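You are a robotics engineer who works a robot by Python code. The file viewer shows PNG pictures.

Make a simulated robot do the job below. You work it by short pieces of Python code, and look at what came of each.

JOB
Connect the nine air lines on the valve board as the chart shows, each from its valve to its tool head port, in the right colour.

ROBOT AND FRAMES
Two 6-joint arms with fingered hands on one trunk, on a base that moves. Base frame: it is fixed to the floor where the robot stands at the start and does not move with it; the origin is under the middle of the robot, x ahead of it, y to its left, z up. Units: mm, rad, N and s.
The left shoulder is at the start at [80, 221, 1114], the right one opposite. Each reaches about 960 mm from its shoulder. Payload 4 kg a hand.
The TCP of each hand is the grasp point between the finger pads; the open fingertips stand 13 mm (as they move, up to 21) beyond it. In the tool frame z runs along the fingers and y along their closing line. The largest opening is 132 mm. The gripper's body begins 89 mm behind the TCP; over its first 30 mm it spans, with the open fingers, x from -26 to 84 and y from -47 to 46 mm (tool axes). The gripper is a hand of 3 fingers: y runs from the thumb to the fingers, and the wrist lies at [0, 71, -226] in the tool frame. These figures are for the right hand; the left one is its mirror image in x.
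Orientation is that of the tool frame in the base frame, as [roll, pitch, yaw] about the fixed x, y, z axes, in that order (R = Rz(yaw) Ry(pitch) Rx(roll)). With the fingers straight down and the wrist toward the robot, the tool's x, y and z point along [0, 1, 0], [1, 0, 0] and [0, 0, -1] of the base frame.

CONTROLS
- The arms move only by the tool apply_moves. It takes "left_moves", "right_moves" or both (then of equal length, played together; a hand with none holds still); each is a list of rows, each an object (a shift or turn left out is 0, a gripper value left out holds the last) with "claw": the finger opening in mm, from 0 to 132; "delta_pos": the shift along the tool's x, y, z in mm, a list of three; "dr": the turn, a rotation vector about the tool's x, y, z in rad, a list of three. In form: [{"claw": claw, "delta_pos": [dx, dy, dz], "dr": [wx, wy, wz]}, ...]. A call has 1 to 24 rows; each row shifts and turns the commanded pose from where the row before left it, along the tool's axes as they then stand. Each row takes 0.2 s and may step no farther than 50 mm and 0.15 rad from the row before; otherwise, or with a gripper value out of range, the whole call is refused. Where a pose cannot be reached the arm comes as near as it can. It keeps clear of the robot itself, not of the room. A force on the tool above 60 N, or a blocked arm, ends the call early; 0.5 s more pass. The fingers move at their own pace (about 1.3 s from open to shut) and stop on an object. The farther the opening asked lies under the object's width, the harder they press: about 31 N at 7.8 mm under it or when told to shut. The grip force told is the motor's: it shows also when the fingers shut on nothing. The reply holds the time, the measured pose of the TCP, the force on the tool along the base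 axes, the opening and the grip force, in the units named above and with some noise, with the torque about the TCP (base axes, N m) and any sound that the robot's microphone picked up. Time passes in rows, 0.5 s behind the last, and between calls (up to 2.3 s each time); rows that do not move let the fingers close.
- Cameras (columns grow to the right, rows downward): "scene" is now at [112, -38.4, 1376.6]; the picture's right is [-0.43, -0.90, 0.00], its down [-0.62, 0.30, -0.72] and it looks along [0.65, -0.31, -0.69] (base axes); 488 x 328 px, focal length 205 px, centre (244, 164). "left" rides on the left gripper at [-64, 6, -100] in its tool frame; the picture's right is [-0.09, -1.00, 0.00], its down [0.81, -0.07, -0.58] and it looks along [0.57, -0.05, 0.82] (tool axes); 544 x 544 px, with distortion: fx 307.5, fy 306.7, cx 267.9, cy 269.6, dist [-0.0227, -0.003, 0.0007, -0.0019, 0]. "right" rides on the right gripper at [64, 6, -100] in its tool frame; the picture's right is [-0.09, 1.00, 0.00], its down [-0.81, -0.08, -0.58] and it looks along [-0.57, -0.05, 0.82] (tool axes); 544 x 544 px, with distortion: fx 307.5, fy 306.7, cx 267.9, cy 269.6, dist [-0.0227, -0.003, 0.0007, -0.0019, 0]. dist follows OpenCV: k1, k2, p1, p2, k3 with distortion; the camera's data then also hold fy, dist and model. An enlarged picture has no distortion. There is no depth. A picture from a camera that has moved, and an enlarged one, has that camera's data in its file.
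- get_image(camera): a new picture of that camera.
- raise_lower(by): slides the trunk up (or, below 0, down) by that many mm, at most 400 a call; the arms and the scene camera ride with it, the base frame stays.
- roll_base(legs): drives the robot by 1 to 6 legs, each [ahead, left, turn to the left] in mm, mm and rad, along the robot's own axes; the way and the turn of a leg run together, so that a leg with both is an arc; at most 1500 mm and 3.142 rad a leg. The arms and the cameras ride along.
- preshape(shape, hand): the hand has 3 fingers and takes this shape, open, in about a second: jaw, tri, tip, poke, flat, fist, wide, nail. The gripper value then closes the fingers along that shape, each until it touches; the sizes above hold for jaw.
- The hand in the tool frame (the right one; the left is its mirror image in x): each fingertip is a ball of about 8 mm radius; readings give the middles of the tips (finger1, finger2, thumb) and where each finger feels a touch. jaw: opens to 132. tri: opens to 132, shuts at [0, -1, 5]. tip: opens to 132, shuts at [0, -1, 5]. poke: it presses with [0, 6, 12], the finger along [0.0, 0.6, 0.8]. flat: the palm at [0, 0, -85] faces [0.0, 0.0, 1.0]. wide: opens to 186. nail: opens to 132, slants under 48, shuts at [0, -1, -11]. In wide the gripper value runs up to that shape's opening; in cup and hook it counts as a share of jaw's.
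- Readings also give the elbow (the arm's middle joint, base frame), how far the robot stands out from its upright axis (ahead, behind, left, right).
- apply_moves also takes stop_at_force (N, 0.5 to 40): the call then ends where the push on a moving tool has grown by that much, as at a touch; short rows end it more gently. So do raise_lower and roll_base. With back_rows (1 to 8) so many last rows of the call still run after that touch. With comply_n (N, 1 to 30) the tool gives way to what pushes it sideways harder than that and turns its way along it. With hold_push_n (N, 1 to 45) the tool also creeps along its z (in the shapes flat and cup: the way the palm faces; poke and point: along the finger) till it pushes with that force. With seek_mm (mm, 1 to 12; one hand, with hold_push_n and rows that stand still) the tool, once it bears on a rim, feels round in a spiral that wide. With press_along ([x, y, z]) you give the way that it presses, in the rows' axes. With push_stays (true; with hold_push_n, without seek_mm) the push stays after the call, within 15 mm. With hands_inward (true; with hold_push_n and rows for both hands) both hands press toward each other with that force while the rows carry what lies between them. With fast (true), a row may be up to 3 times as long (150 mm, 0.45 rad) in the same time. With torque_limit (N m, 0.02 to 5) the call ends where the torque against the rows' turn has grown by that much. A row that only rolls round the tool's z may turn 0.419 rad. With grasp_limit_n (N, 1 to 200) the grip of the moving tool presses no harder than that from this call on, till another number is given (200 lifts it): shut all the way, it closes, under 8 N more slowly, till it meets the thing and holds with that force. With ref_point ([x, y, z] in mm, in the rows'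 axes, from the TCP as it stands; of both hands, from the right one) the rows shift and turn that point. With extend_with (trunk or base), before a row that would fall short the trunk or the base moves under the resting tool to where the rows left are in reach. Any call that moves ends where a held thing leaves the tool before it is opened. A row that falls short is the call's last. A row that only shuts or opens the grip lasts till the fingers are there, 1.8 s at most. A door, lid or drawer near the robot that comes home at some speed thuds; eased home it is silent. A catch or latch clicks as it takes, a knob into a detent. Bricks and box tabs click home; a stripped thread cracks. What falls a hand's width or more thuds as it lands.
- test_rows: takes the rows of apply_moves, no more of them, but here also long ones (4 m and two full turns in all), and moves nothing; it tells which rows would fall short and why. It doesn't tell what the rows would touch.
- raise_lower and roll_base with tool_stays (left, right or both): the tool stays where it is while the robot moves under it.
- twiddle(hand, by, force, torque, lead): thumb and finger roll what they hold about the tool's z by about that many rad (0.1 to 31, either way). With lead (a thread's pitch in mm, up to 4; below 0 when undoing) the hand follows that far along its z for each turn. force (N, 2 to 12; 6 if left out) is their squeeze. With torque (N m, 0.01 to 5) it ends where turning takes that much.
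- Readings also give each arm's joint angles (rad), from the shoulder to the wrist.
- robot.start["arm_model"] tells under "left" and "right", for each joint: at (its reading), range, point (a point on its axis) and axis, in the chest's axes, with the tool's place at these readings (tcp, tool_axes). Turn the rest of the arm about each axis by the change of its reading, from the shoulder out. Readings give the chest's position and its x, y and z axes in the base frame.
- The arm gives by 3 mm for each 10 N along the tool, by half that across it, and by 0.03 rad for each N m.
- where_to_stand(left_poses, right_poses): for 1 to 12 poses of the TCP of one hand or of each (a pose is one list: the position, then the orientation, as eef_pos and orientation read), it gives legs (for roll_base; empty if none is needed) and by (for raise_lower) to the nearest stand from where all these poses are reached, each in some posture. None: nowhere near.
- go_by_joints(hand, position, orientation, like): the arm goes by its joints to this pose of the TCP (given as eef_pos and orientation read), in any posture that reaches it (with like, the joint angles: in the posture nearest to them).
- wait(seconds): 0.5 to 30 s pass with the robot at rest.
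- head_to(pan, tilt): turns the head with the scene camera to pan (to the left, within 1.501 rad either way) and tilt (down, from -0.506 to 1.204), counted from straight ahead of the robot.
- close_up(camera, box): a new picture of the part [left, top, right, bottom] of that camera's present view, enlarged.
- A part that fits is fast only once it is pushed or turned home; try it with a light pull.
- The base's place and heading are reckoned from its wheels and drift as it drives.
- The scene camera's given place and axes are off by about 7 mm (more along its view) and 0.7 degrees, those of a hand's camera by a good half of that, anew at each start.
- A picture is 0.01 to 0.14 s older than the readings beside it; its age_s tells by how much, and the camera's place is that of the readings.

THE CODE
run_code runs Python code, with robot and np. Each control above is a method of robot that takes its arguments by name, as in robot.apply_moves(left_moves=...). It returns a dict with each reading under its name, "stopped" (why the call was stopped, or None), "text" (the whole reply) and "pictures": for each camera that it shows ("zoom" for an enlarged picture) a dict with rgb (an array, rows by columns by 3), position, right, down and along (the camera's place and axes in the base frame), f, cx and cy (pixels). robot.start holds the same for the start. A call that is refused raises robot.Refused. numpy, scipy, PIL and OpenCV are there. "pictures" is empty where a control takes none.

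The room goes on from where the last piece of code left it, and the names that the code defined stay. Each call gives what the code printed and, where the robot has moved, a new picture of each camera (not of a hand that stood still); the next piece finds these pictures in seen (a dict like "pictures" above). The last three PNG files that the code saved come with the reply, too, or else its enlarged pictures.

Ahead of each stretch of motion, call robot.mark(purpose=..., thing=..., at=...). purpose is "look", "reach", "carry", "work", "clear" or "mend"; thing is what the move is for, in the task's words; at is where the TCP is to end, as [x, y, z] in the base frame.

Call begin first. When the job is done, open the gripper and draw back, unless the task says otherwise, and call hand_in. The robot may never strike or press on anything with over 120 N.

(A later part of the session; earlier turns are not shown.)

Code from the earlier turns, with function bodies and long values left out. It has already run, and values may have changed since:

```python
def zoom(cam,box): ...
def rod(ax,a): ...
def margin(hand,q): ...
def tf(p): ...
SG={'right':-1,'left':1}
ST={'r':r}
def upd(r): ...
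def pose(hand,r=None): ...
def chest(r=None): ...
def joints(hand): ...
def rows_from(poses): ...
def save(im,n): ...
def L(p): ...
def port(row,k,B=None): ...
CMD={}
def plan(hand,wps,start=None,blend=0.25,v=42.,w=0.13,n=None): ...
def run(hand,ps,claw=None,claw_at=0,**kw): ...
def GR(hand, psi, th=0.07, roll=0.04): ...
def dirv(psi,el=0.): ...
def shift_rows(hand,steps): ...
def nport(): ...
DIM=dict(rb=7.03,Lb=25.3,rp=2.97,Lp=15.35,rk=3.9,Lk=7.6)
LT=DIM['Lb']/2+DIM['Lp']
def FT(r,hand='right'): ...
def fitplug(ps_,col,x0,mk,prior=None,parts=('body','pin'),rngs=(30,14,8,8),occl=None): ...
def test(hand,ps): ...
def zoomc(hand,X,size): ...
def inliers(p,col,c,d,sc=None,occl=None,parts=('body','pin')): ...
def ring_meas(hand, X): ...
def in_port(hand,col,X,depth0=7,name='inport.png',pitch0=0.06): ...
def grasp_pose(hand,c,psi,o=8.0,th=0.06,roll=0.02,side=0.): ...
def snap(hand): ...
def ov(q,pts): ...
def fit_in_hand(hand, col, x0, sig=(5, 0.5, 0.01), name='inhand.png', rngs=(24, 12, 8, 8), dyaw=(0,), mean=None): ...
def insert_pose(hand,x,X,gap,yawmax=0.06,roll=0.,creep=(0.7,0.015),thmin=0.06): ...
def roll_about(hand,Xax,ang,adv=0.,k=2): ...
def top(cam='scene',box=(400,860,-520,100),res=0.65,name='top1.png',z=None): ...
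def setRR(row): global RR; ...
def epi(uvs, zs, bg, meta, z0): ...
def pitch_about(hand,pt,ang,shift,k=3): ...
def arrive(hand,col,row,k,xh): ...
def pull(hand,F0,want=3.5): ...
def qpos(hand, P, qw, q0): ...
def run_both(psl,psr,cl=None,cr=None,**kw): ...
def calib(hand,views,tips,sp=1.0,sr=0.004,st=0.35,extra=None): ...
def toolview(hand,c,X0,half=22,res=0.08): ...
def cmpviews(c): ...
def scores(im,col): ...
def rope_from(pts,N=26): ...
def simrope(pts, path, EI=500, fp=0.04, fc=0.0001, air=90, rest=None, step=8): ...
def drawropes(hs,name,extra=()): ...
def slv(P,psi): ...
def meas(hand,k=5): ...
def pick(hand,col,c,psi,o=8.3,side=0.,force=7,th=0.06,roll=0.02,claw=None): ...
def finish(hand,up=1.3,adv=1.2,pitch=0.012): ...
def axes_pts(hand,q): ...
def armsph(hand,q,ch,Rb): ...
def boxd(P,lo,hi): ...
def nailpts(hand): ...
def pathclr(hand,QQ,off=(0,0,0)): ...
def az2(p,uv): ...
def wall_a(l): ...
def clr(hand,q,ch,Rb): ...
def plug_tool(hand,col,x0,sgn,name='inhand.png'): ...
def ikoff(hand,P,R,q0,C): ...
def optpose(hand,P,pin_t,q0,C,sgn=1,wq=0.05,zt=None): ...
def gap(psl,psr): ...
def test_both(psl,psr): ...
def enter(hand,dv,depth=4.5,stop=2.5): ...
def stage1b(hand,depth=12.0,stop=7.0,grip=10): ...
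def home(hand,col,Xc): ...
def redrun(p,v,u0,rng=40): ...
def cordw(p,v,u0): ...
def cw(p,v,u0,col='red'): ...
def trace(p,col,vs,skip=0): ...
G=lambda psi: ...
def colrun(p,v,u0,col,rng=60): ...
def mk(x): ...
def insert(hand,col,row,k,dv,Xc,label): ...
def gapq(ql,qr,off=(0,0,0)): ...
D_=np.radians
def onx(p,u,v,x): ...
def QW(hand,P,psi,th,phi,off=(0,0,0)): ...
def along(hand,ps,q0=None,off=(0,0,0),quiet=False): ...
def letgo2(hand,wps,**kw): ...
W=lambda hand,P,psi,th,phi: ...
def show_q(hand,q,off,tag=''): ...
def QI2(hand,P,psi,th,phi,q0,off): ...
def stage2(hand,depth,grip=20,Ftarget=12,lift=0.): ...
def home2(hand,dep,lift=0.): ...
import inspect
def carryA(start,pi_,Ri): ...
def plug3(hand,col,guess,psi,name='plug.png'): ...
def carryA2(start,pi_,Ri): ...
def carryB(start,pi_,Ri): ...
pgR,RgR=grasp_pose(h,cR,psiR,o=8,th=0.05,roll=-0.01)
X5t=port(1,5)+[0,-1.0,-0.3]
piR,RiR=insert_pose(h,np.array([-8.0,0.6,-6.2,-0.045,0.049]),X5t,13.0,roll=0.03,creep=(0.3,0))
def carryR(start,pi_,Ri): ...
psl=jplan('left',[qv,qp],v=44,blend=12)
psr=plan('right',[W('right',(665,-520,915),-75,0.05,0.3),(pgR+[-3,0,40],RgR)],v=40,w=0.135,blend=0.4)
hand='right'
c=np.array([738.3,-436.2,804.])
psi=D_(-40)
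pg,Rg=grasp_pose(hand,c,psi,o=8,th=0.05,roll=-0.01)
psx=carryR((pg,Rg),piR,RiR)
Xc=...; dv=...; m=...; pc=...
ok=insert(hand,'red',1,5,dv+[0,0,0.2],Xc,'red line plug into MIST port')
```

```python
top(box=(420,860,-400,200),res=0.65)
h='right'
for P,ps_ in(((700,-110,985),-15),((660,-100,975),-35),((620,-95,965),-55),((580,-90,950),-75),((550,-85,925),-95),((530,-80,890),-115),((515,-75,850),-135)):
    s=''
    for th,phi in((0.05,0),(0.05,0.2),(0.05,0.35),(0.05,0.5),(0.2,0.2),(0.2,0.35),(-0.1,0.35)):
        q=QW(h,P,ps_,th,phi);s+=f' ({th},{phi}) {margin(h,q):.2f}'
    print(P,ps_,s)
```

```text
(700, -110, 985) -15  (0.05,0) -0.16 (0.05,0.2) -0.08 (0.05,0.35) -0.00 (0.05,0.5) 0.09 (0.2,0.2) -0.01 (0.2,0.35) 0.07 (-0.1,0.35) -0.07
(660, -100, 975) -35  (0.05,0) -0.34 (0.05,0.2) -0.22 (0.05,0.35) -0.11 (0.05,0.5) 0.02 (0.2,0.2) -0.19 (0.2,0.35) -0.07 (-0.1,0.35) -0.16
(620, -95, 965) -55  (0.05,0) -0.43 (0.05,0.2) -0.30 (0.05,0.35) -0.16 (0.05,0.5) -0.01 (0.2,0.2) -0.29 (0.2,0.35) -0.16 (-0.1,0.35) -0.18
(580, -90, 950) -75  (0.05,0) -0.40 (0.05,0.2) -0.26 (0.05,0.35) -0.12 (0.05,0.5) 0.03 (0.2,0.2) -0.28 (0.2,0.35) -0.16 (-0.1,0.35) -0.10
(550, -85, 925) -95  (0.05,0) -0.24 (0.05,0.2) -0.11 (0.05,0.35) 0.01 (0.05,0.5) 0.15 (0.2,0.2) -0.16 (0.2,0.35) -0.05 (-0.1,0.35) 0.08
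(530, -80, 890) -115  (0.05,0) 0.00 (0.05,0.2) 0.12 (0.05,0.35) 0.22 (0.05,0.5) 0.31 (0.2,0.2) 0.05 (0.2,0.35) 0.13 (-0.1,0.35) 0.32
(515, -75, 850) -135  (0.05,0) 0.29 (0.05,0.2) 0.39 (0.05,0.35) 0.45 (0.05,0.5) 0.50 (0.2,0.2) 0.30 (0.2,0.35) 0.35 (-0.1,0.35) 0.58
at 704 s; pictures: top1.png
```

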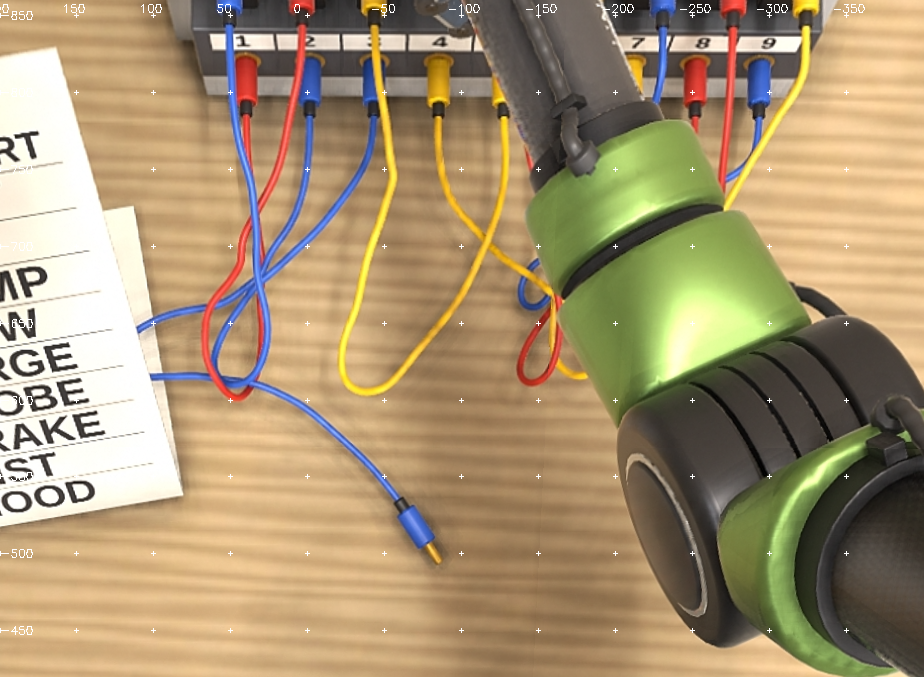

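```python
hand=h='right';off=np.array([0,0,56.])
T,A=CMD[hand];T=T+nport()*1.0+[0,-1,0.3]
ps0=[CMD[hand],(T+[0,0,0.3],A),(T+[0,0,2.5],A),(T+[-1,0,8],A),(T+[-5,0,17],A),(T+[-10,0,22],A)]
m,pc=along(hand,ps0)
st=(ps0[-1][0]+off,A);qs=ST['info']['q']
psr=plan(h,[W(h,(700,-108,1005),-16,0.18,0.33),W(h,(600,-92,968),-62,0.08,0.50),W(h,(530,-82,905),-112,0.03,0.22),W(h,(510,-67,842),-152,0.05,-0.01)],start=st,v=40,w=0.14,blend=0.4)
m,pc=along(h,psr,q0=qs,off=off);print([round(float(margin(h,q)),2) for q in ST['info']['QQ'][1::2]]);qh=ST['info']['q']
print(min(gapq(joints('left'),q,off) for q in ST['info']['QQ'][::3]))
X4=port(1,4)+[0.6,1.0,0.3]
pgB,RgB=grasp_pose(h,np.array([503,-71,804.]),D_(-152),o=8,th=0.05,roll=-0.01)
piB,RiB=insert_pose(h,np.array([-7.8,0.6,-6.2,-0.05,0.049]),X4,14.0,roll=0.125,creep=(0.3,0));print(pgB,piB)
def carryBA(start,pi_,Ri):
    T,A=start;h='right'
    p1=[(T,A),(T+[0.3,0,4],A),(T+[1,0,11],A)]
    return p1+plan(h,[W(h,(514,-74,832),-132,0.04,0.04),W(h,(520,-88,872),-92,0.03,0.24),W(h,(555,-90,922),-52,0.10,0.42),W(h,(630,-85,960),-17,0.20,0.38),W(h,(700,-80,955),-2,0.12,0.2),(pi_,Ri)],start=p1[-1],v=32,w=0.145,blend=0.3)[1:]
psx=carryBA((pgB,RgB),piB,RiB)
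m,pc=along(h,psx+[(piB+nport()*32,RiB)],q0=qh,off=off);print([round(float(margin(h,q)),2) for q in ST['info']['QQ'][1::2]])
print([p[0].round() for p in psx]);print(min(gapq(joints('left'),q,off) for q in ST['info']['QQ'][::3]))
```

```text
rows 5 margin 0.16 err 0.0001 {'board': 3, 'wall': 205, 'chart': 152} maxstep 0.02 end [-0.44  0.37  1.31 -0.66 -1.85 -1.29]
rows 23 margin 0.09 err 0.0 {'board': 45, 'wall': 221, 'chart': 106} maxstep 0.09 end [-0.5  -0.1   1.37  0.72 -1.38  1.41]
[0.14, 0.13, 0.12, 0.12, 0.11, 0.09, 0.09, 0.09, 0.1, 0.12, 0.12, 0.12, 0.13, 0.15, 0.17, 0.21, 0.26, 0.32, 0.39, 0.46, 0.54, 0.6, 0.63]
198
[509.863 -67.612 798.5  ] [741.983 -78.977 941.392]
rows 25 margin 0.18 err 0.0001 {'board': -1, 'wall': 198, 'chart': 97} maxstep 0.09 end [-0.46  0.47  0.95 -0.54 -1.61 -1.1 ]
[0.73, 0.71, 0.67, 0.6, 0.51, 0.44, 0.39, 0.33, 0.29, 0.25, 0.22, 0.2, 0.18, 0.18, 0.19, 0.18, 0.18, 0.19, 0.21, 0.22, 0.23, 0.26, 0.31, 0.34, 0.4]
[array([510., -68., 798.]), array([510., -68., 802.]), array([511., -68., 810.]), array([511., -69., 813.]), array([512., -71., 820.]), array([514., -73., 829.]), array([515., -76., 837.]), array([516., -79., 845.]), array([517., -81., 853.]), array([518., -84., 861.]), array([520., -87., 869.]), array([524., -88., 878.]), array([531., -89., 888.]), array([538., -89., 898.]), array([545., -89., 908.]), array([553., -90., 918.]), array([567., -89., 928.]), array([585., -88., 937.]), array([603., -87., 946.]), array([622., -86., 955.]), array([647., -84., 958.]), array([675., -82., 957.]), array([706., -80., 952.]), array([730., -79., 945.]), array([742., -79., 941.])]
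194
at 704 s; pictures: none, as the robot has not moved
```

```python
robot.mark(purpose='clear',thing='red line plug in MIST port',at=L(st[0]))
r=run(hand,ps0,claw=18);print(FT(r,hand),r.get('right_touch'))
if not r['stopped']:
    z0=chest()[0][2]
    r=upd(robot.raise_lower(by=56));print(r['stopped'],chest()[0],pose('left')[0],pose('right')[0])
    dz=chest()[0][2]-z0;print('dz',dz)
    for h in('left','right'):
        d=pose(h)[0]-CMD[h][0];print(h,d);CMD[h]=(CMD[h][0]+[0,0,56 if abs(dz-56)<2.5 else dz],CMD[h][1])
    h='right'
    psr=plan(h,[W(h,(700,-108,1005),-16,0.18,0.33),W(h,(600,-92,968),-62,0.08,0.50),W(h,(530,-82,905),-112,0.03,0.22),W(h,(511,-67,840),-152,0.05,-0.01)],v=40,w=0.14,blend=0.4)
    m,pc=along(h,psr)
    if m>0.04 and test(h,psr):
        robot.mark(purpose='reach',thing='blue line of valve 2, free plug',at=L(pgB))
        r=run(h,psr,claw=21)
        x=plug3(h,'blue',(505,-71),D_(-152))
```

```text
(array([-0.549,  0.468,  0.2  ]), array([-0.004,  0.051,  0.   ])) None
None [ 198.704  -54.227 1580.1  ] [ 720.295  287.645 1230.   ] [ 758.224 -121.478 1017.5  ]
dz 54.299999999999955
left [ 0.252  2.642 54.02 ]
right [-2.274 -1.839 54.798]
rows 23 margin 0.08 err 0.0 {'board': 45, 'wall': 221, 'chart': 105} maxstep 0.09 end [-0.49 -0.1   1.36  0.73 -1.38  1.4 ]
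every row is in reach
off target [-2.815 -2.89   0.4  ] 0.005488224638885373
Traceback (most recent call last):
  File "code364", line 15, in <module>
    x=plug3(h,'blue',(505,-71),D_(-152))
  File "code344", line 2, in plug3
    c,psi=plug_on_table(hand,col,guess,psi,name=name)
          ~~~~~~~~~~~~~^^^^^^^^^^^^^^^^^^^^^^^^^^^^^^
  File "code62", line 6, in plug_on_table
    zc=ZC[hand];X=np.array([guess[0],guess[1],zc]);dd=np.linalg.norm(X-CMD[hand][0]-CMD[hand][1]@MNT[hand][0])
                                                                       ~~~^^^^^^
KeyError: 'right'
at 711 s; pictures: scene, right, left
```

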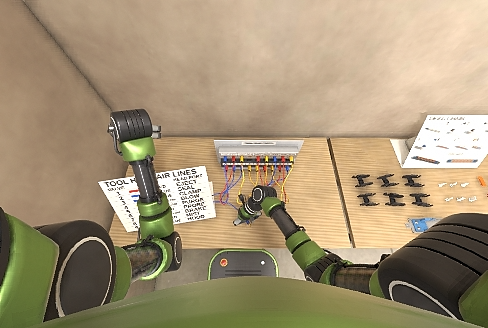

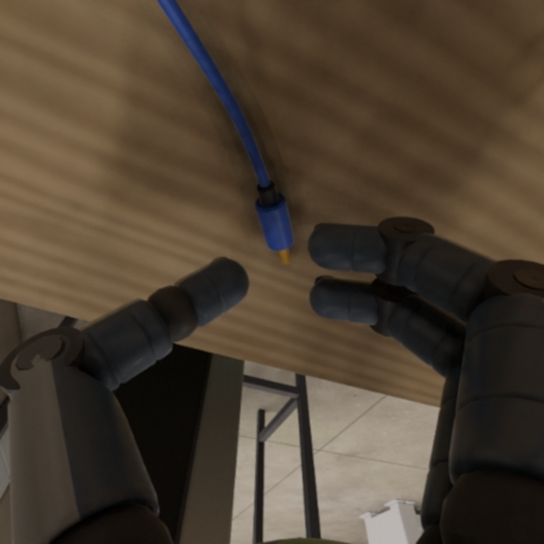

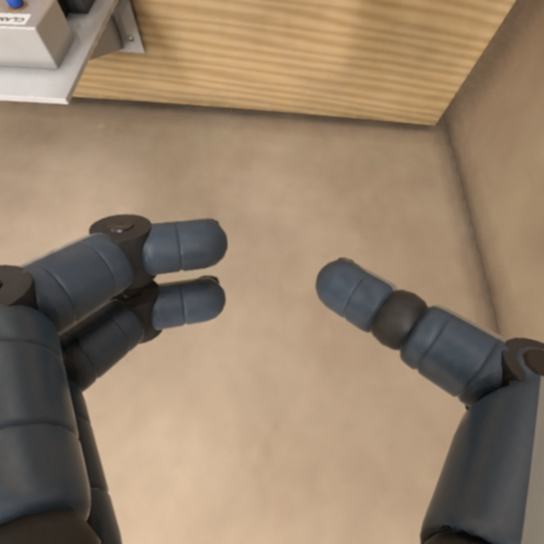

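```python
CMD['right']=(psr[-1][0]+[-2.2,-2.2,0],psr[-1][1]);hand='right'
x=plug3(hand,'blue',(503,-73),D_(-152))
p=zoomc(hand,x[:3],130)
for el0 in(0,-0.15):
  x2,inf=fitplug([p],'blue',[x[0],x[1],x[2]+0.5,x[3],el0],lambda x:(np.array(x[:3]),dirv(x[3],x[4]),DIM),rngs=(20,12,8,8))
  print(x2[:3].round(1),np.degrees(x2[3:]).round(1),inliers(p,'blue',x2[:3],dirv(x2[3],x2[4])),inf['n'],inf['med'])
save(np.concatenate([p['rgb'],inf['ims'][0]],1),'z1.png')
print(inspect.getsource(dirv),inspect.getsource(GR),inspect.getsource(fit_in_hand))
```

```text
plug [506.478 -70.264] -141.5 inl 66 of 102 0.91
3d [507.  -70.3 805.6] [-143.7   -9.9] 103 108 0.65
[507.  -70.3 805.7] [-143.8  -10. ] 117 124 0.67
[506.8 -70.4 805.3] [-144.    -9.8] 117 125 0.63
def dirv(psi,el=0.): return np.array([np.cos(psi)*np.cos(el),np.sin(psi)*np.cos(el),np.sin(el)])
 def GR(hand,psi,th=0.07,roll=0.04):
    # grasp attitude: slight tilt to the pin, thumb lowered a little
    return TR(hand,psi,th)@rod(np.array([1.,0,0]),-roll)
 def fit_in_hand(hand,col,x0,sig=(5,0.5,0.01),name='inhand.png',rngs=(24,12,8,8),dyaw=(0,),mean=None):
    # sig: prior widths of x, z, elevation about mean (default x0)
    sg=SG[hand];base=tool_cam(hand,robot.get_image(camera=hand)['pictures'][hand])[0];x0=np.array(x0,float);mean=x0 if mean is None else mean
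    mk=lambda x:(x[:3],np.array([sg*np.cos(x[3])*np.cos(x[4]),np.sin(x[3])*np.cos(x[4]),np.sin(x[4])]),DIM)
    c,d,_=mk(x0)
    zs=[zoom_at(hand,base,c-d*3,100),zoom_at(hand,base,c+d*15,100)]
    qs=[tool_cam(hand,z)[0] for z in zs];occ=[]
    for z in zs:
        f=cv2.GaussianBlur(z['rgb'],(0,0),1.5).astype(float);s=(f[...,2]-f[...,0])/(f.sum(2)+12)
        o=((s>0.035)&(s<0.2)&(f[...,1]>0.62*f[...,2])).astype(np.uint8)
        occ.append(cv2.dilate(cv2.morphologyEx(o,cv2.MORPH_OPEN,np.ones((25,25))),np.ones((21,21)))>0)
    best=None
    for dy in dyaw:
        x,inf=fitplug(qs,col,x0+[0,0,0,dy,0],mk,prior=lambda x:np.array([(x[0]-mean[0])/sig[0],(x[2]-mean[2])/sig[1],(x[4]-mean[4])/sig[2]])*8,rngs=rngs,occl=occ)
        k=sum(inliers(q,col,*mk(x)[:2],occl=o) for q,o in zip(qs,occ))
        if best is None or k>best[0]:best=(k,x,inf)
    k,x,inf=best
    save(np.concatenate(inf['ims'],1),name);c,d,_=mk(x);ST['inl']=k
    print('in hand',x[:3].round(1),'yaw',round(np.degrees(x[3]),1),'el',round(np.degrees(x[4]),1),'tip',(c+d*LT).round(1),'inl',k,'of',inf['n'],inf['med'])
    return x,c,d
at 711 s; pictures: plug.png, z1.png
```

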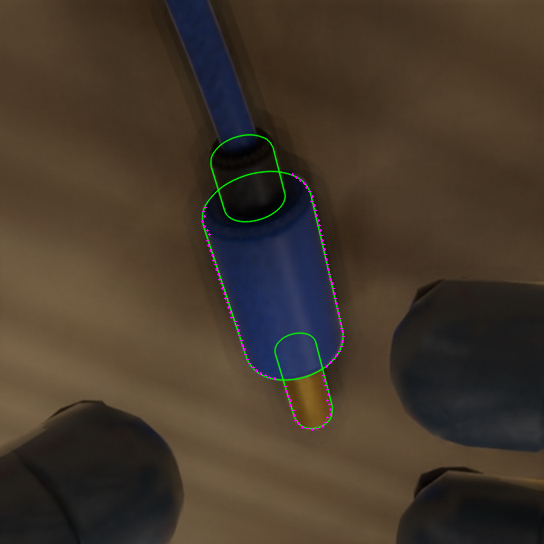

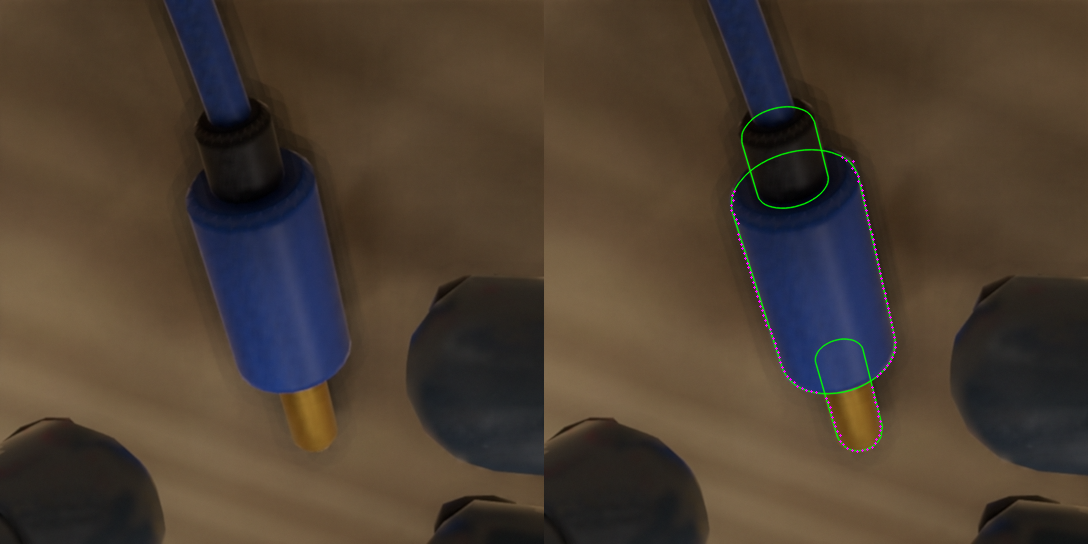

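```python
c=np.array([506.9,-70.35,805.5]);psi=D_(-143.9);th=-0.08;el=th+0.173;o=8.0;col='blue'
pg,Rg=grasp_pose(hand,c,psi,o=o,th=th,roll=-0.01)
ps=plan(hand,[(pg+[0,0,18],Rg),(pg+[0,0,4.0],Rg)],v=14,w=0.1,blend=0.08);m,pc=along(hand,ps)
r=run(hand,ps,claw=20)
if hand not in CMD: CMD[hand]=ps[-1]
xa,_,_=fit_in_hand(hand,col,[SG[hand]*o,-0.3,-3.5,0,el],sig=(5,3,0.03),name='inhand0.png')
ex=xa[0]*SG[hand]-o;ey=xa[1]+0.3;sh=np.zeros(3)
if ST['inl']>90 and abs(ex)<7:
    sh=dirv(psi)*ex*(abs(ex)>0.7)+Rg[:,1]*np.clip(ey,-1.5,1.5)*(abs(ey)>0.8);sh[2]=0
print('shift',sh)
first=shift_rows(hand,[sh+[0,0,-1.0]])
for i in range(3):
    r=upd(robot.apply_moves(**{hand+'_moves':(first if i==0 else [{}])+[{}]*2},hold_push_n=3));print('down',r[hand+'_eef_pos'][2],r.get(hand+'_touch'),FT(r,hand)[0])
    if r.get(hand+'_touch') or tf(r[hand+'_wrist_force'])[2]>2.2:break
CMD[hand]=(np.r_[(pg+sh)[:2],r[hand+'_eef_pos'][2]-0.8],Rg)
xa,_,_=fit_in_hand(hand,col,[SG[hand]*o,-0.3,-7.3,0,el],sig=(5,3,0.03),name='inhand1.png')
```

```text
rows 5 margin 0.63 err 0.0001 {'board': 191, 'wall': 410, 'chart': 102} maxstep 0.05 end [-0.48 -0.09  1.23  0.75 -1.28  1.12]
in hand [-9.   0.6 -3.4] yaw -0.2 el 5.0 tip [-36.9   0.5  -1. ] inl 95 of 160 1.0
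shift [-0.265 -1.268  0.   ]
down 799.9 [None, None, [-4.4, -18.4, -0.6]] [ 0.03  -0.179 -0.13 ]
in hand [-7.7 -0.4 -6.9] yaw 0.0 el 5.2 tip [-35.6  -0.3  -4.3] inl 114 of 148 0.62
at 714 s; pictures: scene, right, inhand0.png, inhand1.png
```

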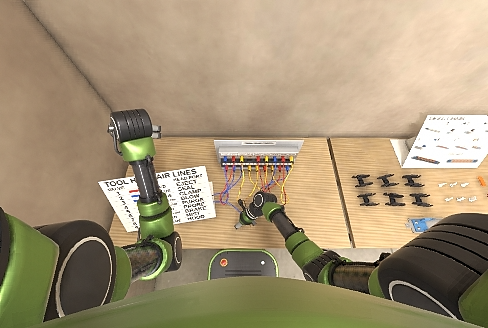

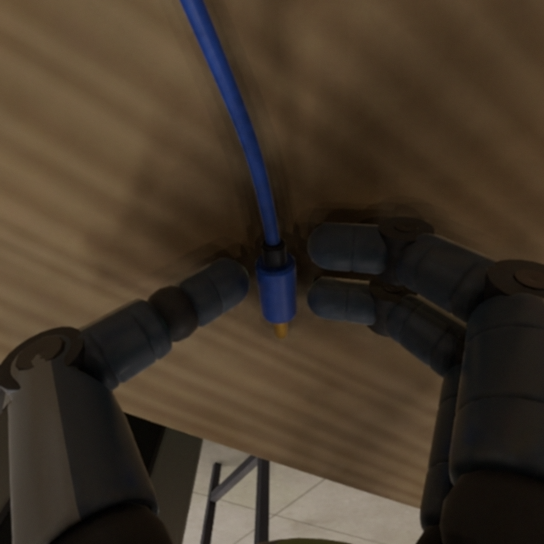

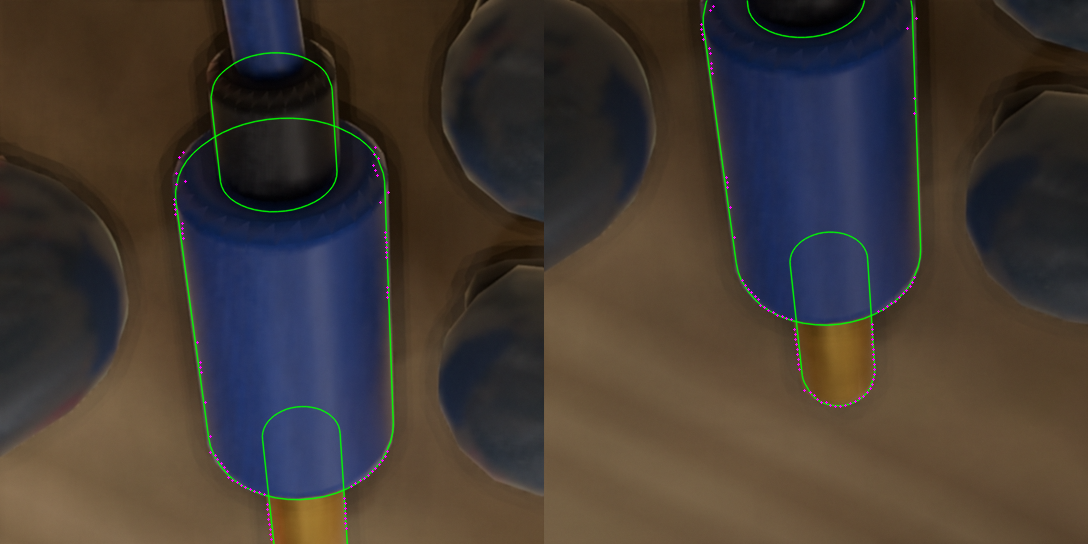

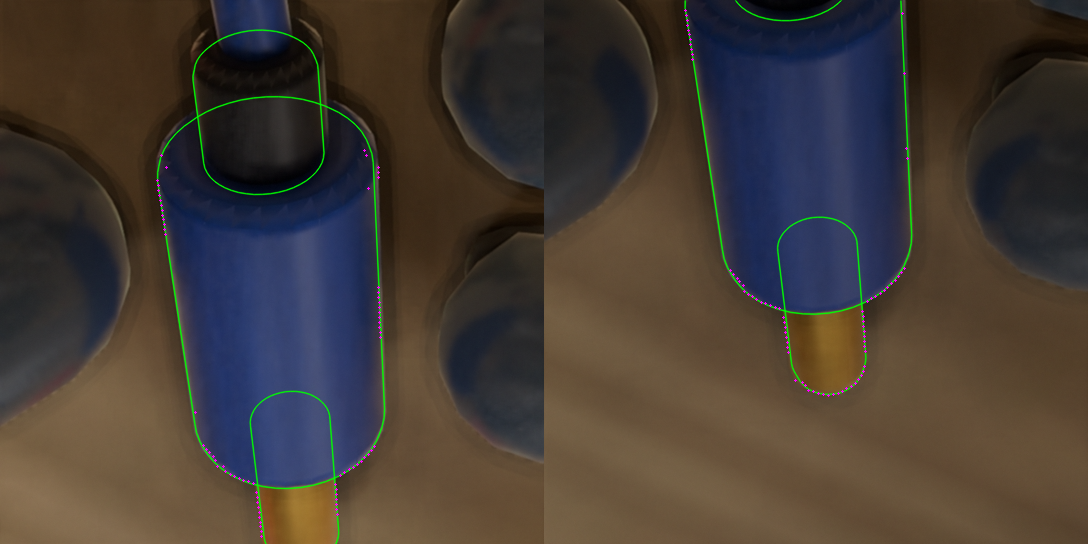

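```python
def carryBA(start,pi_,Ri):
    T,A=start;h='right'
    p1=[(T,A),(T+[0.3,0,4],A),(T+[1,0,11],A)]
    return p1+plan(h,[W(h,(517,-72,832),-126,-0.04,0.03),W(h,(524,-86,875),-88,0.0,0.18),W(h,(558,-90,926),-50,0.09,0.33),W(h,(632,-86,962),-16,0.18,0.31),W(h,(700,-82,956),-2,0.13,0.19),(pi_,Ri)],start=p1[-1],v=32,w=0.147,blend=0.3)[1:]
X4=np.array([789.3,-80.7,948.0])
pi_,Ri=insert_pose(hand,np.array([-7.8,0.6,-6.8,-0.05,0.09]),X4,14.5,roll=0.125,creep=(0.4,-0.015))
psx=carryBA(CMD[hand],pi_,Ri);m,pc=along(hand,psx);ok=test(hand,psx)
if ok and m>0.05:
    r=upd(robot.apply_moves(right_moves=[{'claw':0},{}],grasp_limit_n=8,hold_push_n=3));print('shut',r[hand+'_grip_width'],r[hand+'_gripper_force'],r[hand+'_fingertips'],r.get(hand+'_touch'),r[hand+'_eef_pos'][2])
    CMD[hand]=(np.r_[CMD[hand][0][:2],r[hand+'_eef_pos'][2]-0.5],Rg)
    ft=np.array(r[hand+'_fingertips']);y0=(ft[:2,1].max()+ft[2,1])/2+0.8
    H_=fit_in_hand(hand,col,[xa[0],y0,-6.8,-0.045,0.085],sig=(3,0.6,0.03),dyaw=(0,-0.05,0.05))
    if abs(H_[0][0])>6.0 and H_[0][2]<-4.5 and r['right_grip_width']>6:
        setRR(1)
        pi_,Ri=insert_pose(hand,H_[0],X4,14.5,roll=0.125,creep=(0.4,-0.015),thmin=0.06)
        robot.mark(purpose='carry',thing='blue line plug to SEAL port',at=L(pi_))
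        ps=carryBA(CMD[hand],pi_,Ri);m,pc=along(hand,ps)
        r=run(hand,ps)
        if hand not in CMD and not r['stopped']: CMD[hand]=ps[-1]
        print(r['right_grip_width'],r['right_gripper_force'],r.get('right_touch'),FT(r,hand),pose(hand)[0]-ps[-1][0])
        if not r['stopped']:
            xh,ch_,dh,dv,Xc=arrive(hand,'blue',1,4,H_[0]);print(xh,dv,Xc)
```

```text
rows 23 margin 0.08 err 0.0001 {'board': 34, 'wall': 236, 'chart': 102} maxstep 0.08 end [-0.49  0.35  1.13 -0.55 -1.67 -1.1 ]
every row is in reach
shut 9.3 8.1 [[11.5, 12.6, -11.0], [-12.2, 12.2, -11.6], [0.0, -12.7, -12.6]] [[9.2, 6.5, -12.2], [-11.4, 7.1, -9.5], [-0.4, -7.6, -11.9]] 798.8
in hand [-8.4  0.5 -6.8] yaw -6.6 el 5.3 tip [-36.1  -2.8  -4.3] inl 129 of 165 0.79
rows 23 margin 0.08 err 0.0001 {'board': 35, 'wall': 238, 'chart': 102} maxstep 0.08 end [-0.49  0.35  1.14 -0.55 -1.66 -1.12]
8.6 7.5 [[10.0, 6.0, -11.2], [-10.3, 5.8, -11.5], [-1.4, -6.5, -12.0]] (array([ 0.536, -0.056, -0.5  ]), array([ 0.004,  0.022, -0.04 ])) [ 0.11  -0.823 -1.792]
in hand [-8.3  0.2 -6.6] yaw -6.7 el 4.0 tip [-36.1  -3.1  -4.7] inl 90 of 150 1.04
ring off [ 0.  -0.5  0.9] r 9.366 cov 1.0 range diff -0.7
port - tip [15.8  1.   0.6] port [790.5 -80.2 948.9]
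world pitch -0.0 yaw -3.3
[-8.32   0.194 -6.63  -0.118  0.069] [15.765  0.984  0.572] [790.487 -80.246 948.933]
at 720 s; pictures: scene, right, inhand.png, look.png
```

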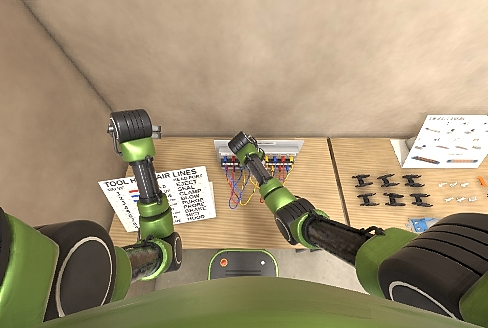

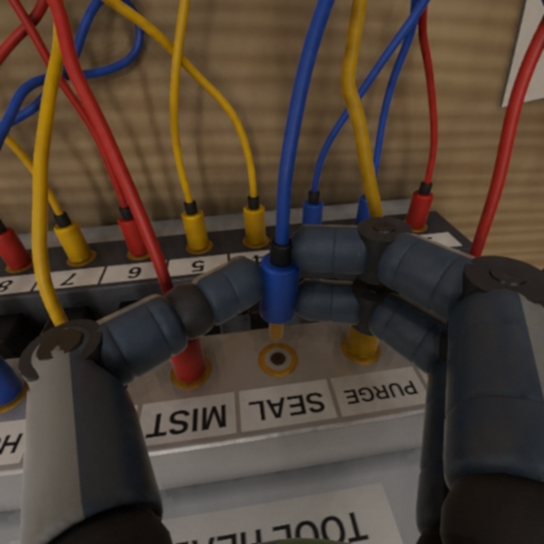

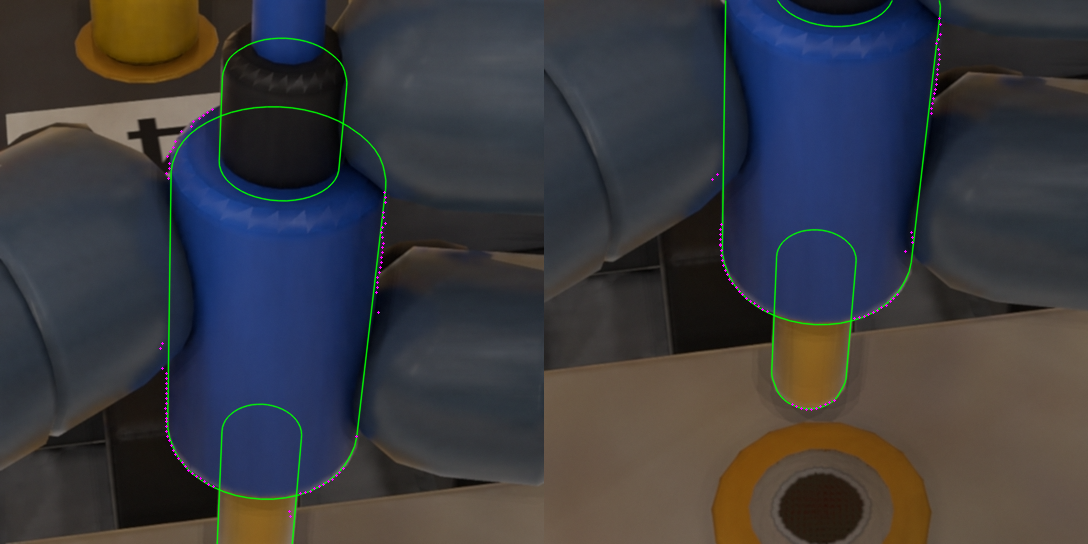

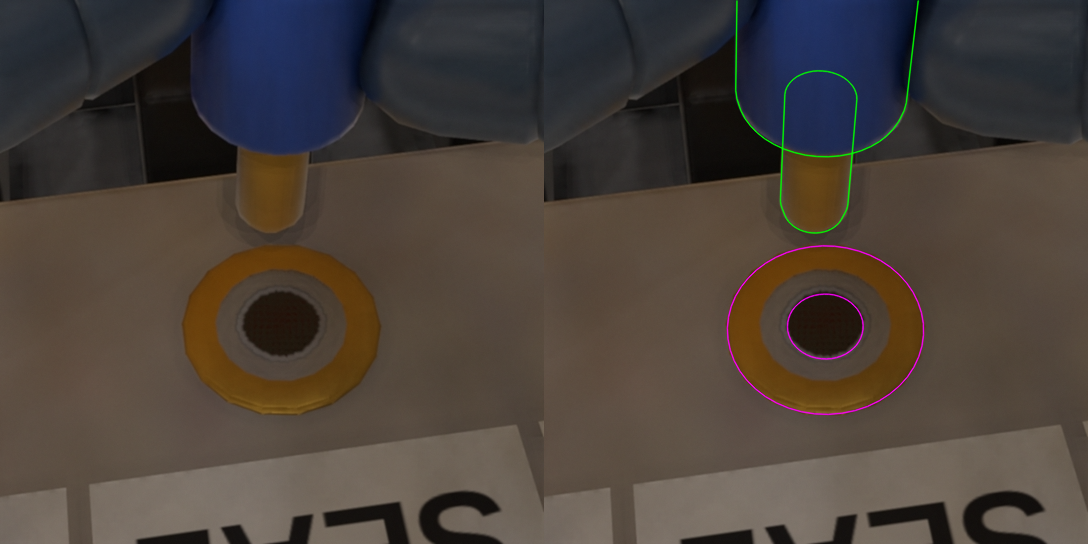

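```python
for z0,e0 in((-6.6,0.07),(-8,0.12),(-9,0.18)):
    x0=np.array([-7.5,0.2,z0,-0.11,e0])
    xx,cc,dd=fit_in_hand(hand,'blue',x0,sig=(4,4,0.2),dyaw=(0,),rngs=(24,16,12,8))
    T,A=CMD[hand];tip=T+A@(cc+dd*LT);print('   port-tip',(Xc-tip).round(1),'world pitch',np.degrees((A@dd)[2]).round(1))
```

```text
in hand [-6.6  0.3 -8.4] yaw -6.3 el 4.2 tip [-34.3  -2.8  -6.3] inl 106 of 150 0.54
   port-tip [17.6  1.  -0.9] world pitch -0.2
in hand [-6.3  0.3 -8.6] yaw -6.7 el 4.4 tip [-34.1  -2.9  -6.5] inl 126 of 154 0.51
   port-tip [17.9  1.2 -1.1] world pitch -0.4
in hand [-6.3  0.3 -8.7] yaw -6.7 el 4.5 tip [-34.   -2.9  -6.5] inl 132 of 150 0.47
   port-tip [18.   1.2 -1.1] world pitch -0.6
at 720 s; pictures: inhand.png
```

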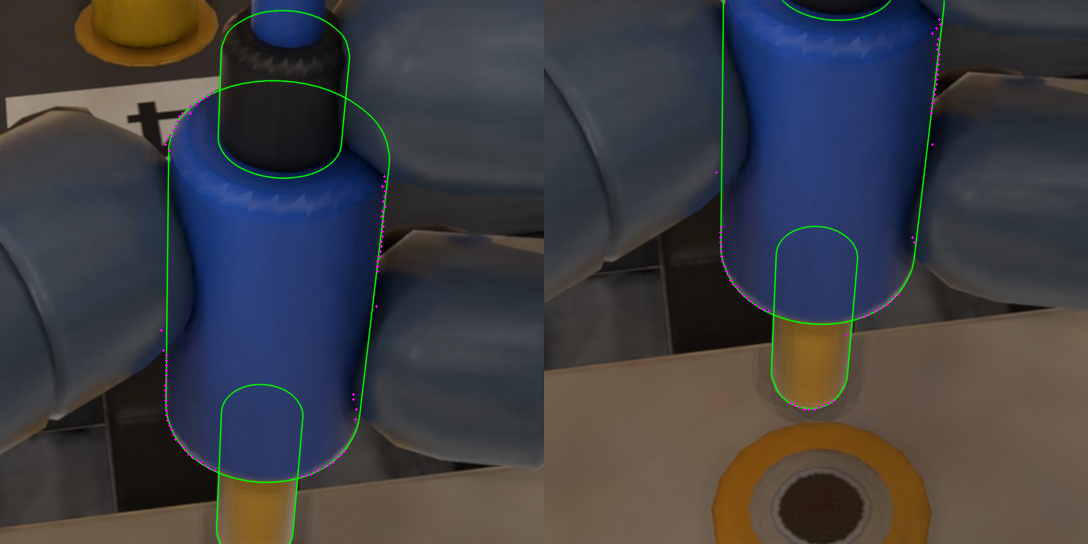

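```python
T,A=CMD[hand];n=nport();setRR(1)
dv=np.array([17.3,1.1,-0.6]);tip=Xc-dv;gap_=dv@n;lat=dv-n*gap_
robot.mark(purpose='work',thing='blue line plug into SEAL port',at=L(Xc+[-20,0,-7]))
adv=[3,7,11,14,gap_-1.5]+list(gap_-1.5+1.2*np.arange(1,6));wt=[0.3,0.65,0.9,1,1]+[1]*5
ps=[(T,A)]
for a_,w_ in zip(adv,wt):
    Q=rod(np.array([0,0,1.]),0.042*w_);ps.append((tip+n*a_+lat*w_+Q@(T-tip),Q@A))
r=upd(robot.apply_moves(right_moves=rows_from(ps),stop_at_force=4.2,grasp_limit_n=8))
full=ps[-1][0];mm=pose(hand)[0]
CMD[hand]=(full+n*((mm-full)@n),ps[-1][1]) if r['stopped'] else ps[-1]
ST['face']=full@n-4.5;ST['depth']=CMD[hand][0]@n-ST['face']
print('enter:',r['stopped'] and r['stopped'][:70],'F',FT(r,hand),'grip',r[hand+'_grip_width'],r.get(hand+'_touch'),'depth',round(ST['depth'],1))
if (r['stopped'] or -FT(r,hand)[0]@n>3.6) and ST['depth']<2.2:
    in_port(hand,'blue',Xc,depth0=float(np.clip(ST['depth'],1,12)),pitch0=0.0);save(snap(hand),'snap.png')
else:
    ok=home(hand,'blue',Xc);print(ok)
```

```text
enter: stopped in row 9 (right hand): the force on the tool changed by as muc F (array([-1.732, -1.22 ,  1.7  ]), array([ 0.06 , -0.066,  0.02 ])) grip 8.6 [[10.7, 5.4, -11.2], [-11.2, 5.7, -10.7], [-1.8, -7.2, -11.7]] depth -0.4
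ring (array([789.8, -79.6, 947.4]), 0.83) depth 0.2 yaw,pitch [-0.1 -1.8] [-0.1  0.1] inl 22 42
at 723 s; pictures: scene, right, inport.png, snap.png
```

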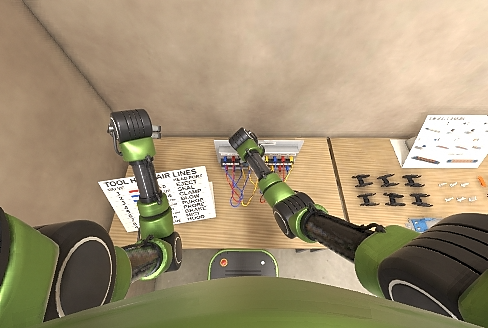

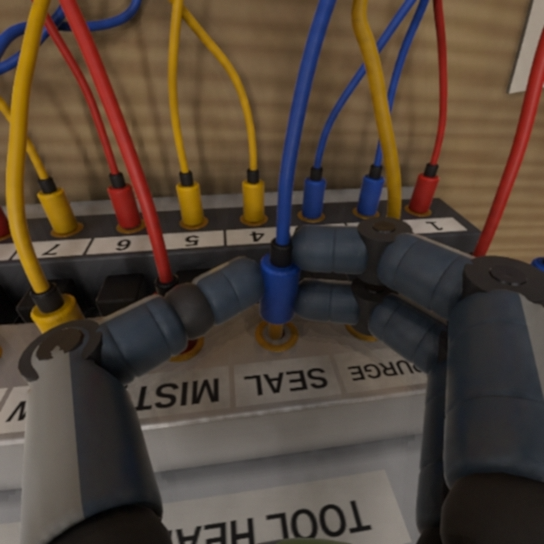

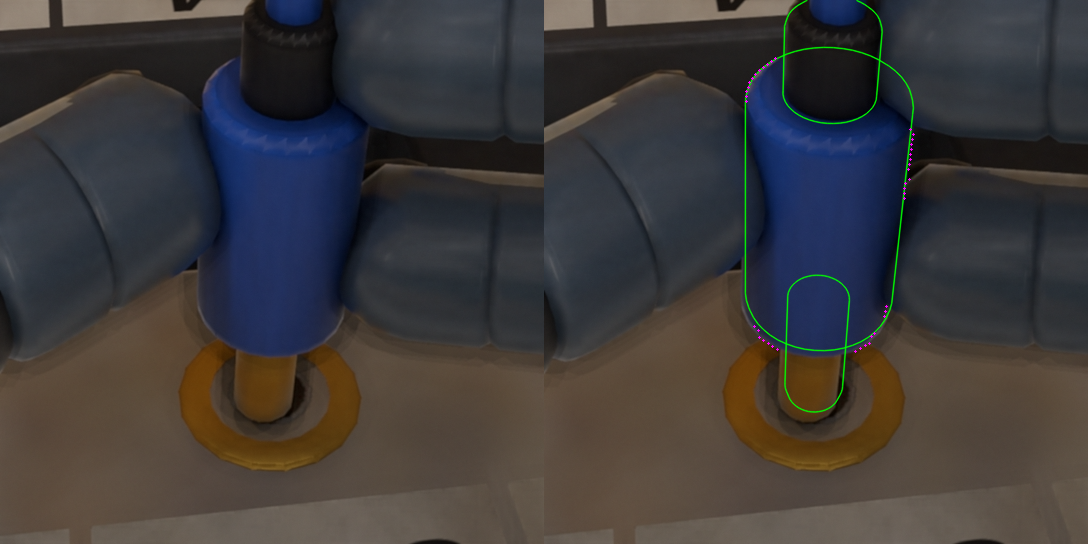

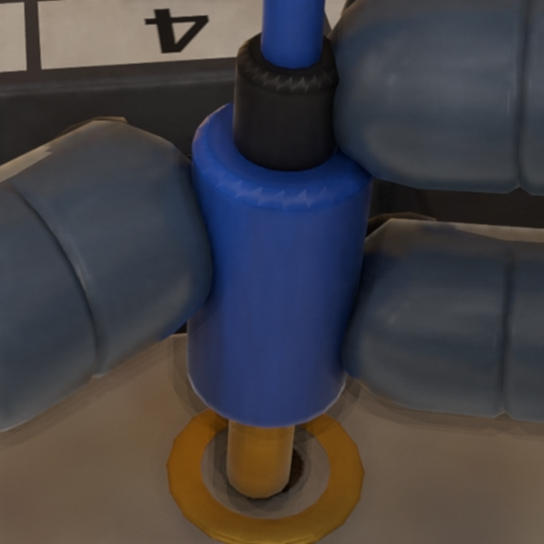

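```python
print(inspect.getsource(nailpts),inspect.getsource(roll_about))
T,A=CMD[hand];H,hr=nailpts(hand);n=nport()
def nb_clear(T,A,X):
    out=[]
    P=T+H@A.T
    for s in(+40,-40):
        Xn=X+np.array([-n[1],n[0],0])*s;d=P-Xn;u=-(d@n);rad=np.linalg.norm(d+np.outer(u,n),axis=1)
        db=np.hypot(np.maximum(rad-7.03,0),np.maximum(u-25.3,0))-hr;dk=np.hypot(np.maximum(rad-3.9,0),np.maximum(u-33,0))-hr
        out.append((round(float(db.min()),1),round(float(dk.min()),1)))
    return out
for ang in(0,0.03,0.06,0.09):
    Q=rod(n,ang)
    print(ang,[nb_clear(Xc+Q@(T+n*adv_-Xc),Q@A,Xc) for adv_ in(0,8,15.5)])
p=zoomc(hand,Xc-n*3,60);save(p['rgb'],'z1.png');o_=ring_meas(hand,Xc);print(o_['X'],o_['r'],o_['cov'])
xx,cc,dd=fit_in_hand(hand,'blue',np.array([-6.5,0.3,-8.5,-0.117,0.078]),sig=(1,1,0.1),dyaw=(0,),rngs=(24,16,12,8))
print('port-tip',o_['X']-(T+A@(cc+dd*LT)))
p=zoom('right',[130,220,460,420]);save(p['rgb'],'z2.png')
```

```text
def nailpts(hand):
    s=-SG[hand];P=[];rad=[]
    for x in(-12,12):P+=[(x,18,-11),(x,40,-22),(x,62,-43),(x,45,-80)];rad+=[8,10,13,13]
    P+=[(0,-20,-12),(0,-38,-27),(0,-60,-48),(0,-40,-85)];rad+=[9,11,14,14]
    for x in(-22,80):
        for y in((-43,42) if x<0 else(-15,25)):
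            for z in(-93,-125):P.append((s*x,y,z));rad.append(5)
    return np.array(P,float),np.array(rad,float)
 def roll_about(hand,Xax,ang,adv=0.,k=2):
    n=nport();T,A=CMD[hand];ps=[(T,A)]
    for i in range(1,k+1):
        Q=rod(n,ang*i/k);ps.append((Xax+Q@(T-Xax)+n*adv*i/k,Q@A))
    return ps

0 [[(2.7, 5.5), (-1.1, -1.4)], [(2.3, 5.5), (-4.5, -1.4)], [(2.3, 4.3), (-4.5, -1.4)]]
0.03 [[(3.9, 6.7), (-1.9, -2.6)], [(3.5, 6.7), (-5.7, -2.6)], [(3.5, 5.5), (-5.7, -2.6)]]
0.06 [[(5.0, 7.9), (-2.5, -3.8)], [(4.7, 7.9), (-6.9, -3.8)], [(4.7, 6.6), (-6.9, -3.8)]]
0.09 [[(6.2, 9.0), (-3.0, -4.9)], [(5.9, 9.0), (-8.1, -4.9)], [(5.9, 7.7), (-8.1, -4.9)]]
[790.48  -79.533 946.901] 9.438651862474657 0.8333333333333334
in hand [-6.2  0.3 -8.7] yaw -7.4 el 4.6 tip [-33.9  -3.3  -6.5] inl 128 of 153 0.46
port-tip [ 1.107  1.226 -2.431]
at 723 s; pictures: z1.png, inhand.png, z2.png
```

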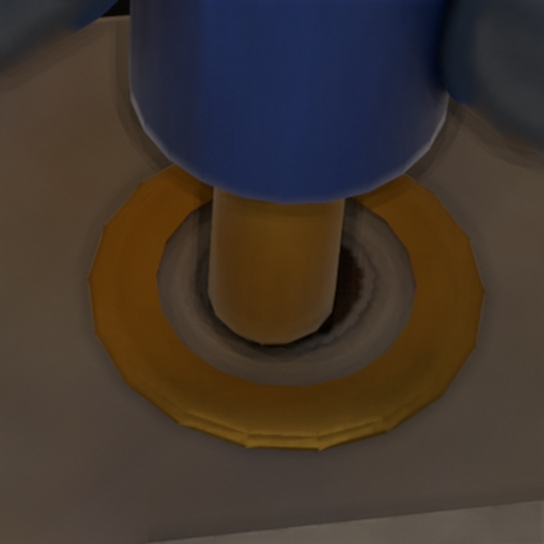

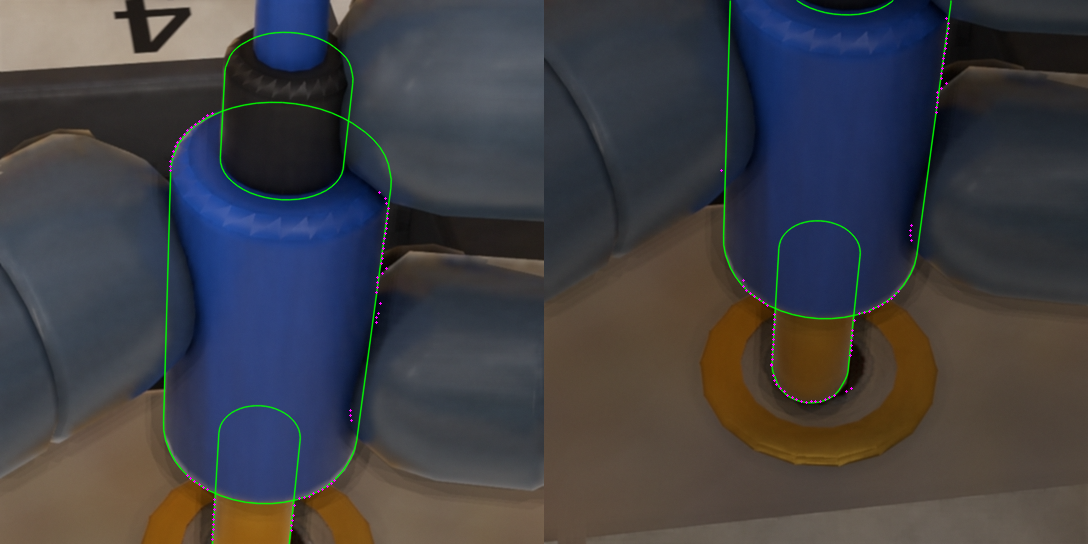

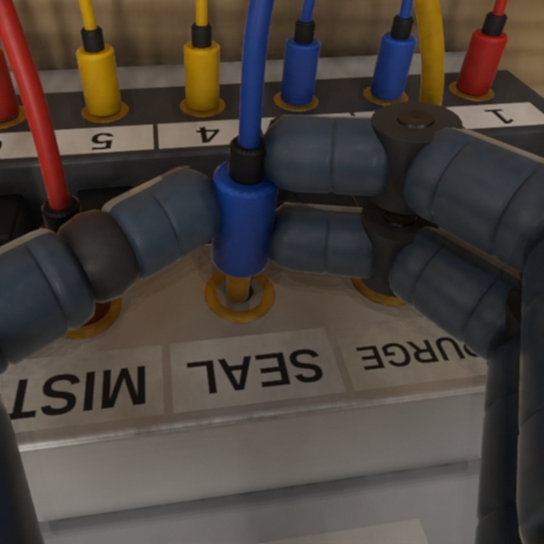

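```python
T,A=CMD[hand];n=nport();Xax=Xc.copy();Xax[2]=947.6
ps=[(T,A)];cor_=np.array([0,1.0,-0.9])
for a_,w_ in zip([0.5,1.7,3.4,5.3,7.2,9.1,11.0,12.5],[0.6,1,1,1,1,1,1,1]):
    Q=rod(n,0.035*w_);ps.append((Xax+Q@(T-Xax)+n*a_+cor_*w_+np.array([0,0,0.5*a_/12.5]),Q@A))
r=upd(robot.apply_moves(right_moves=rows_from(ps),stop_at_force=7,grasp_limit_n=10))
full=ps[-1][0];mm=pose(hand)[0]
CMD[hand]=(full+n*((mm-full)@n),ps[-1][1]) if r['stopped'] else ps[-1];ST['depth']=mm@n-ST['face']
print('in:',r['stopped'] and r['stopped'][:70],'F',FT(r,hand),'grip',r[hand+'_grip_width'],r[hand+'_gripper_force'],r.get(hand+'_touch'),'depth by arm',round(ST['depth'],1))
x_,X1=in_port(hand,'blue',Xc,depth0=float(np.clip(ST['depth']+0.5,2,12)),pitch0=0.0)
if x_[0]>5.5 and ST['depth']>4.5 and r[hand+'_grip_width']>3:
    ok=home2(hand,0.5*(x_[0]+ST['depth']+0.5));print(ok)
```

```text
in: stopped in row 6 (right hand): the force on the tool changed by as muc F (array([1.25 , 0.356, 1.   ]), array([-0.054,  0.006,  0.   ])) grip 8.2 10.0 [[11.4, 7.1, -11.6], [-10.9, 6.2, -11.2], [-0.2, -6.7, -11.2]] depth by arm 4.7
ring (array([790.4, -79.8, 947.6]), 0.78) depth 4.9 yaw,pitch [-2.2 -0.6] [0.4 0.3] inl 31 44
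at 724 s; pictures: scene, right, inport.png
```

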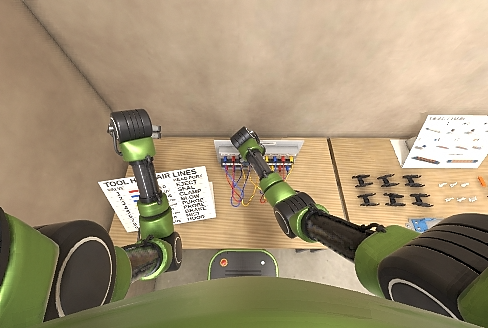

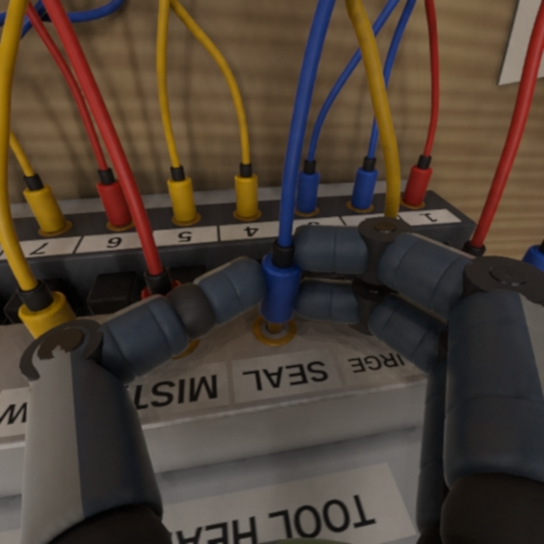

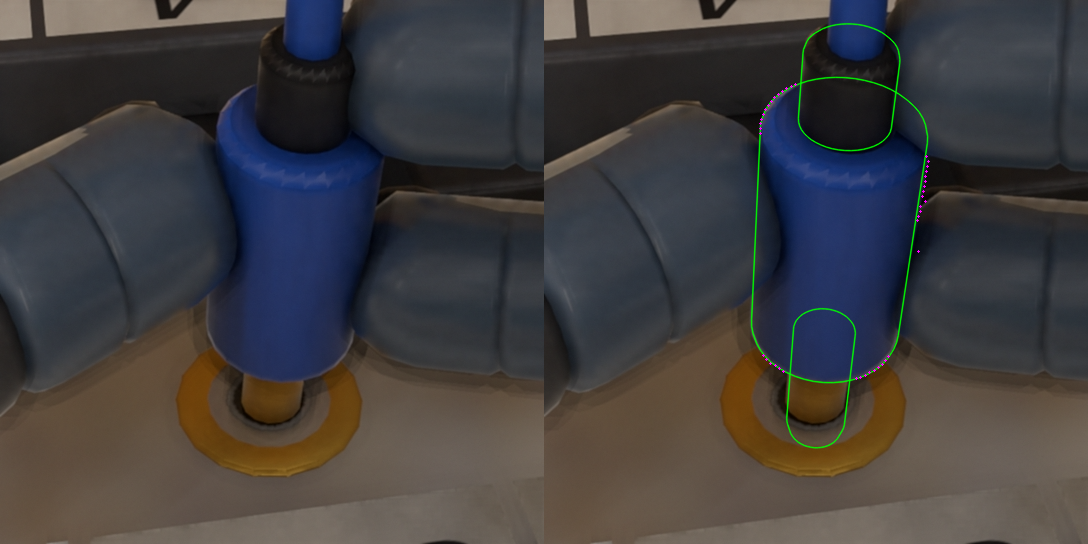

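```python
r=stage1b(hand,depth=12.0,stop=9.0)
x_,X1=in_port(hand,'blue',Xc,depth0=float(np.clip(ST['depth']+0.5,2,12)),pitch0=0.0)
F,Tq=FT(r,hand)
if x_[0]>7 and ST['depth']>6.5 and r[hand+'_grip_width']>3 and abs(Tq[2])<0.12:
    ok=home2(hand,0.5*(x_[0]+ST['depth']+0.5));print(ok)
```

```text
in: stopped in row 4 (right hand): the force on the tool changed by as muc F (array([-1.538,  0.29 ,  3.1  ]), array([-0.088,  0.017, -0.03 ])) grip 8.2 9.8 [[11.5, 7.3, -10.5], [-10.8, 6.0, -11.0], [-1.3, -6.3, -12.3]] depth by arm 6.2
ring (array([790.5, -79.8, 948.4]), 0.75) depth 5.6 yaw,pitch [-2.  -1.5] [0.4 0.3] inl 33 43
at 726 s; pictures: scene, inport.png
```

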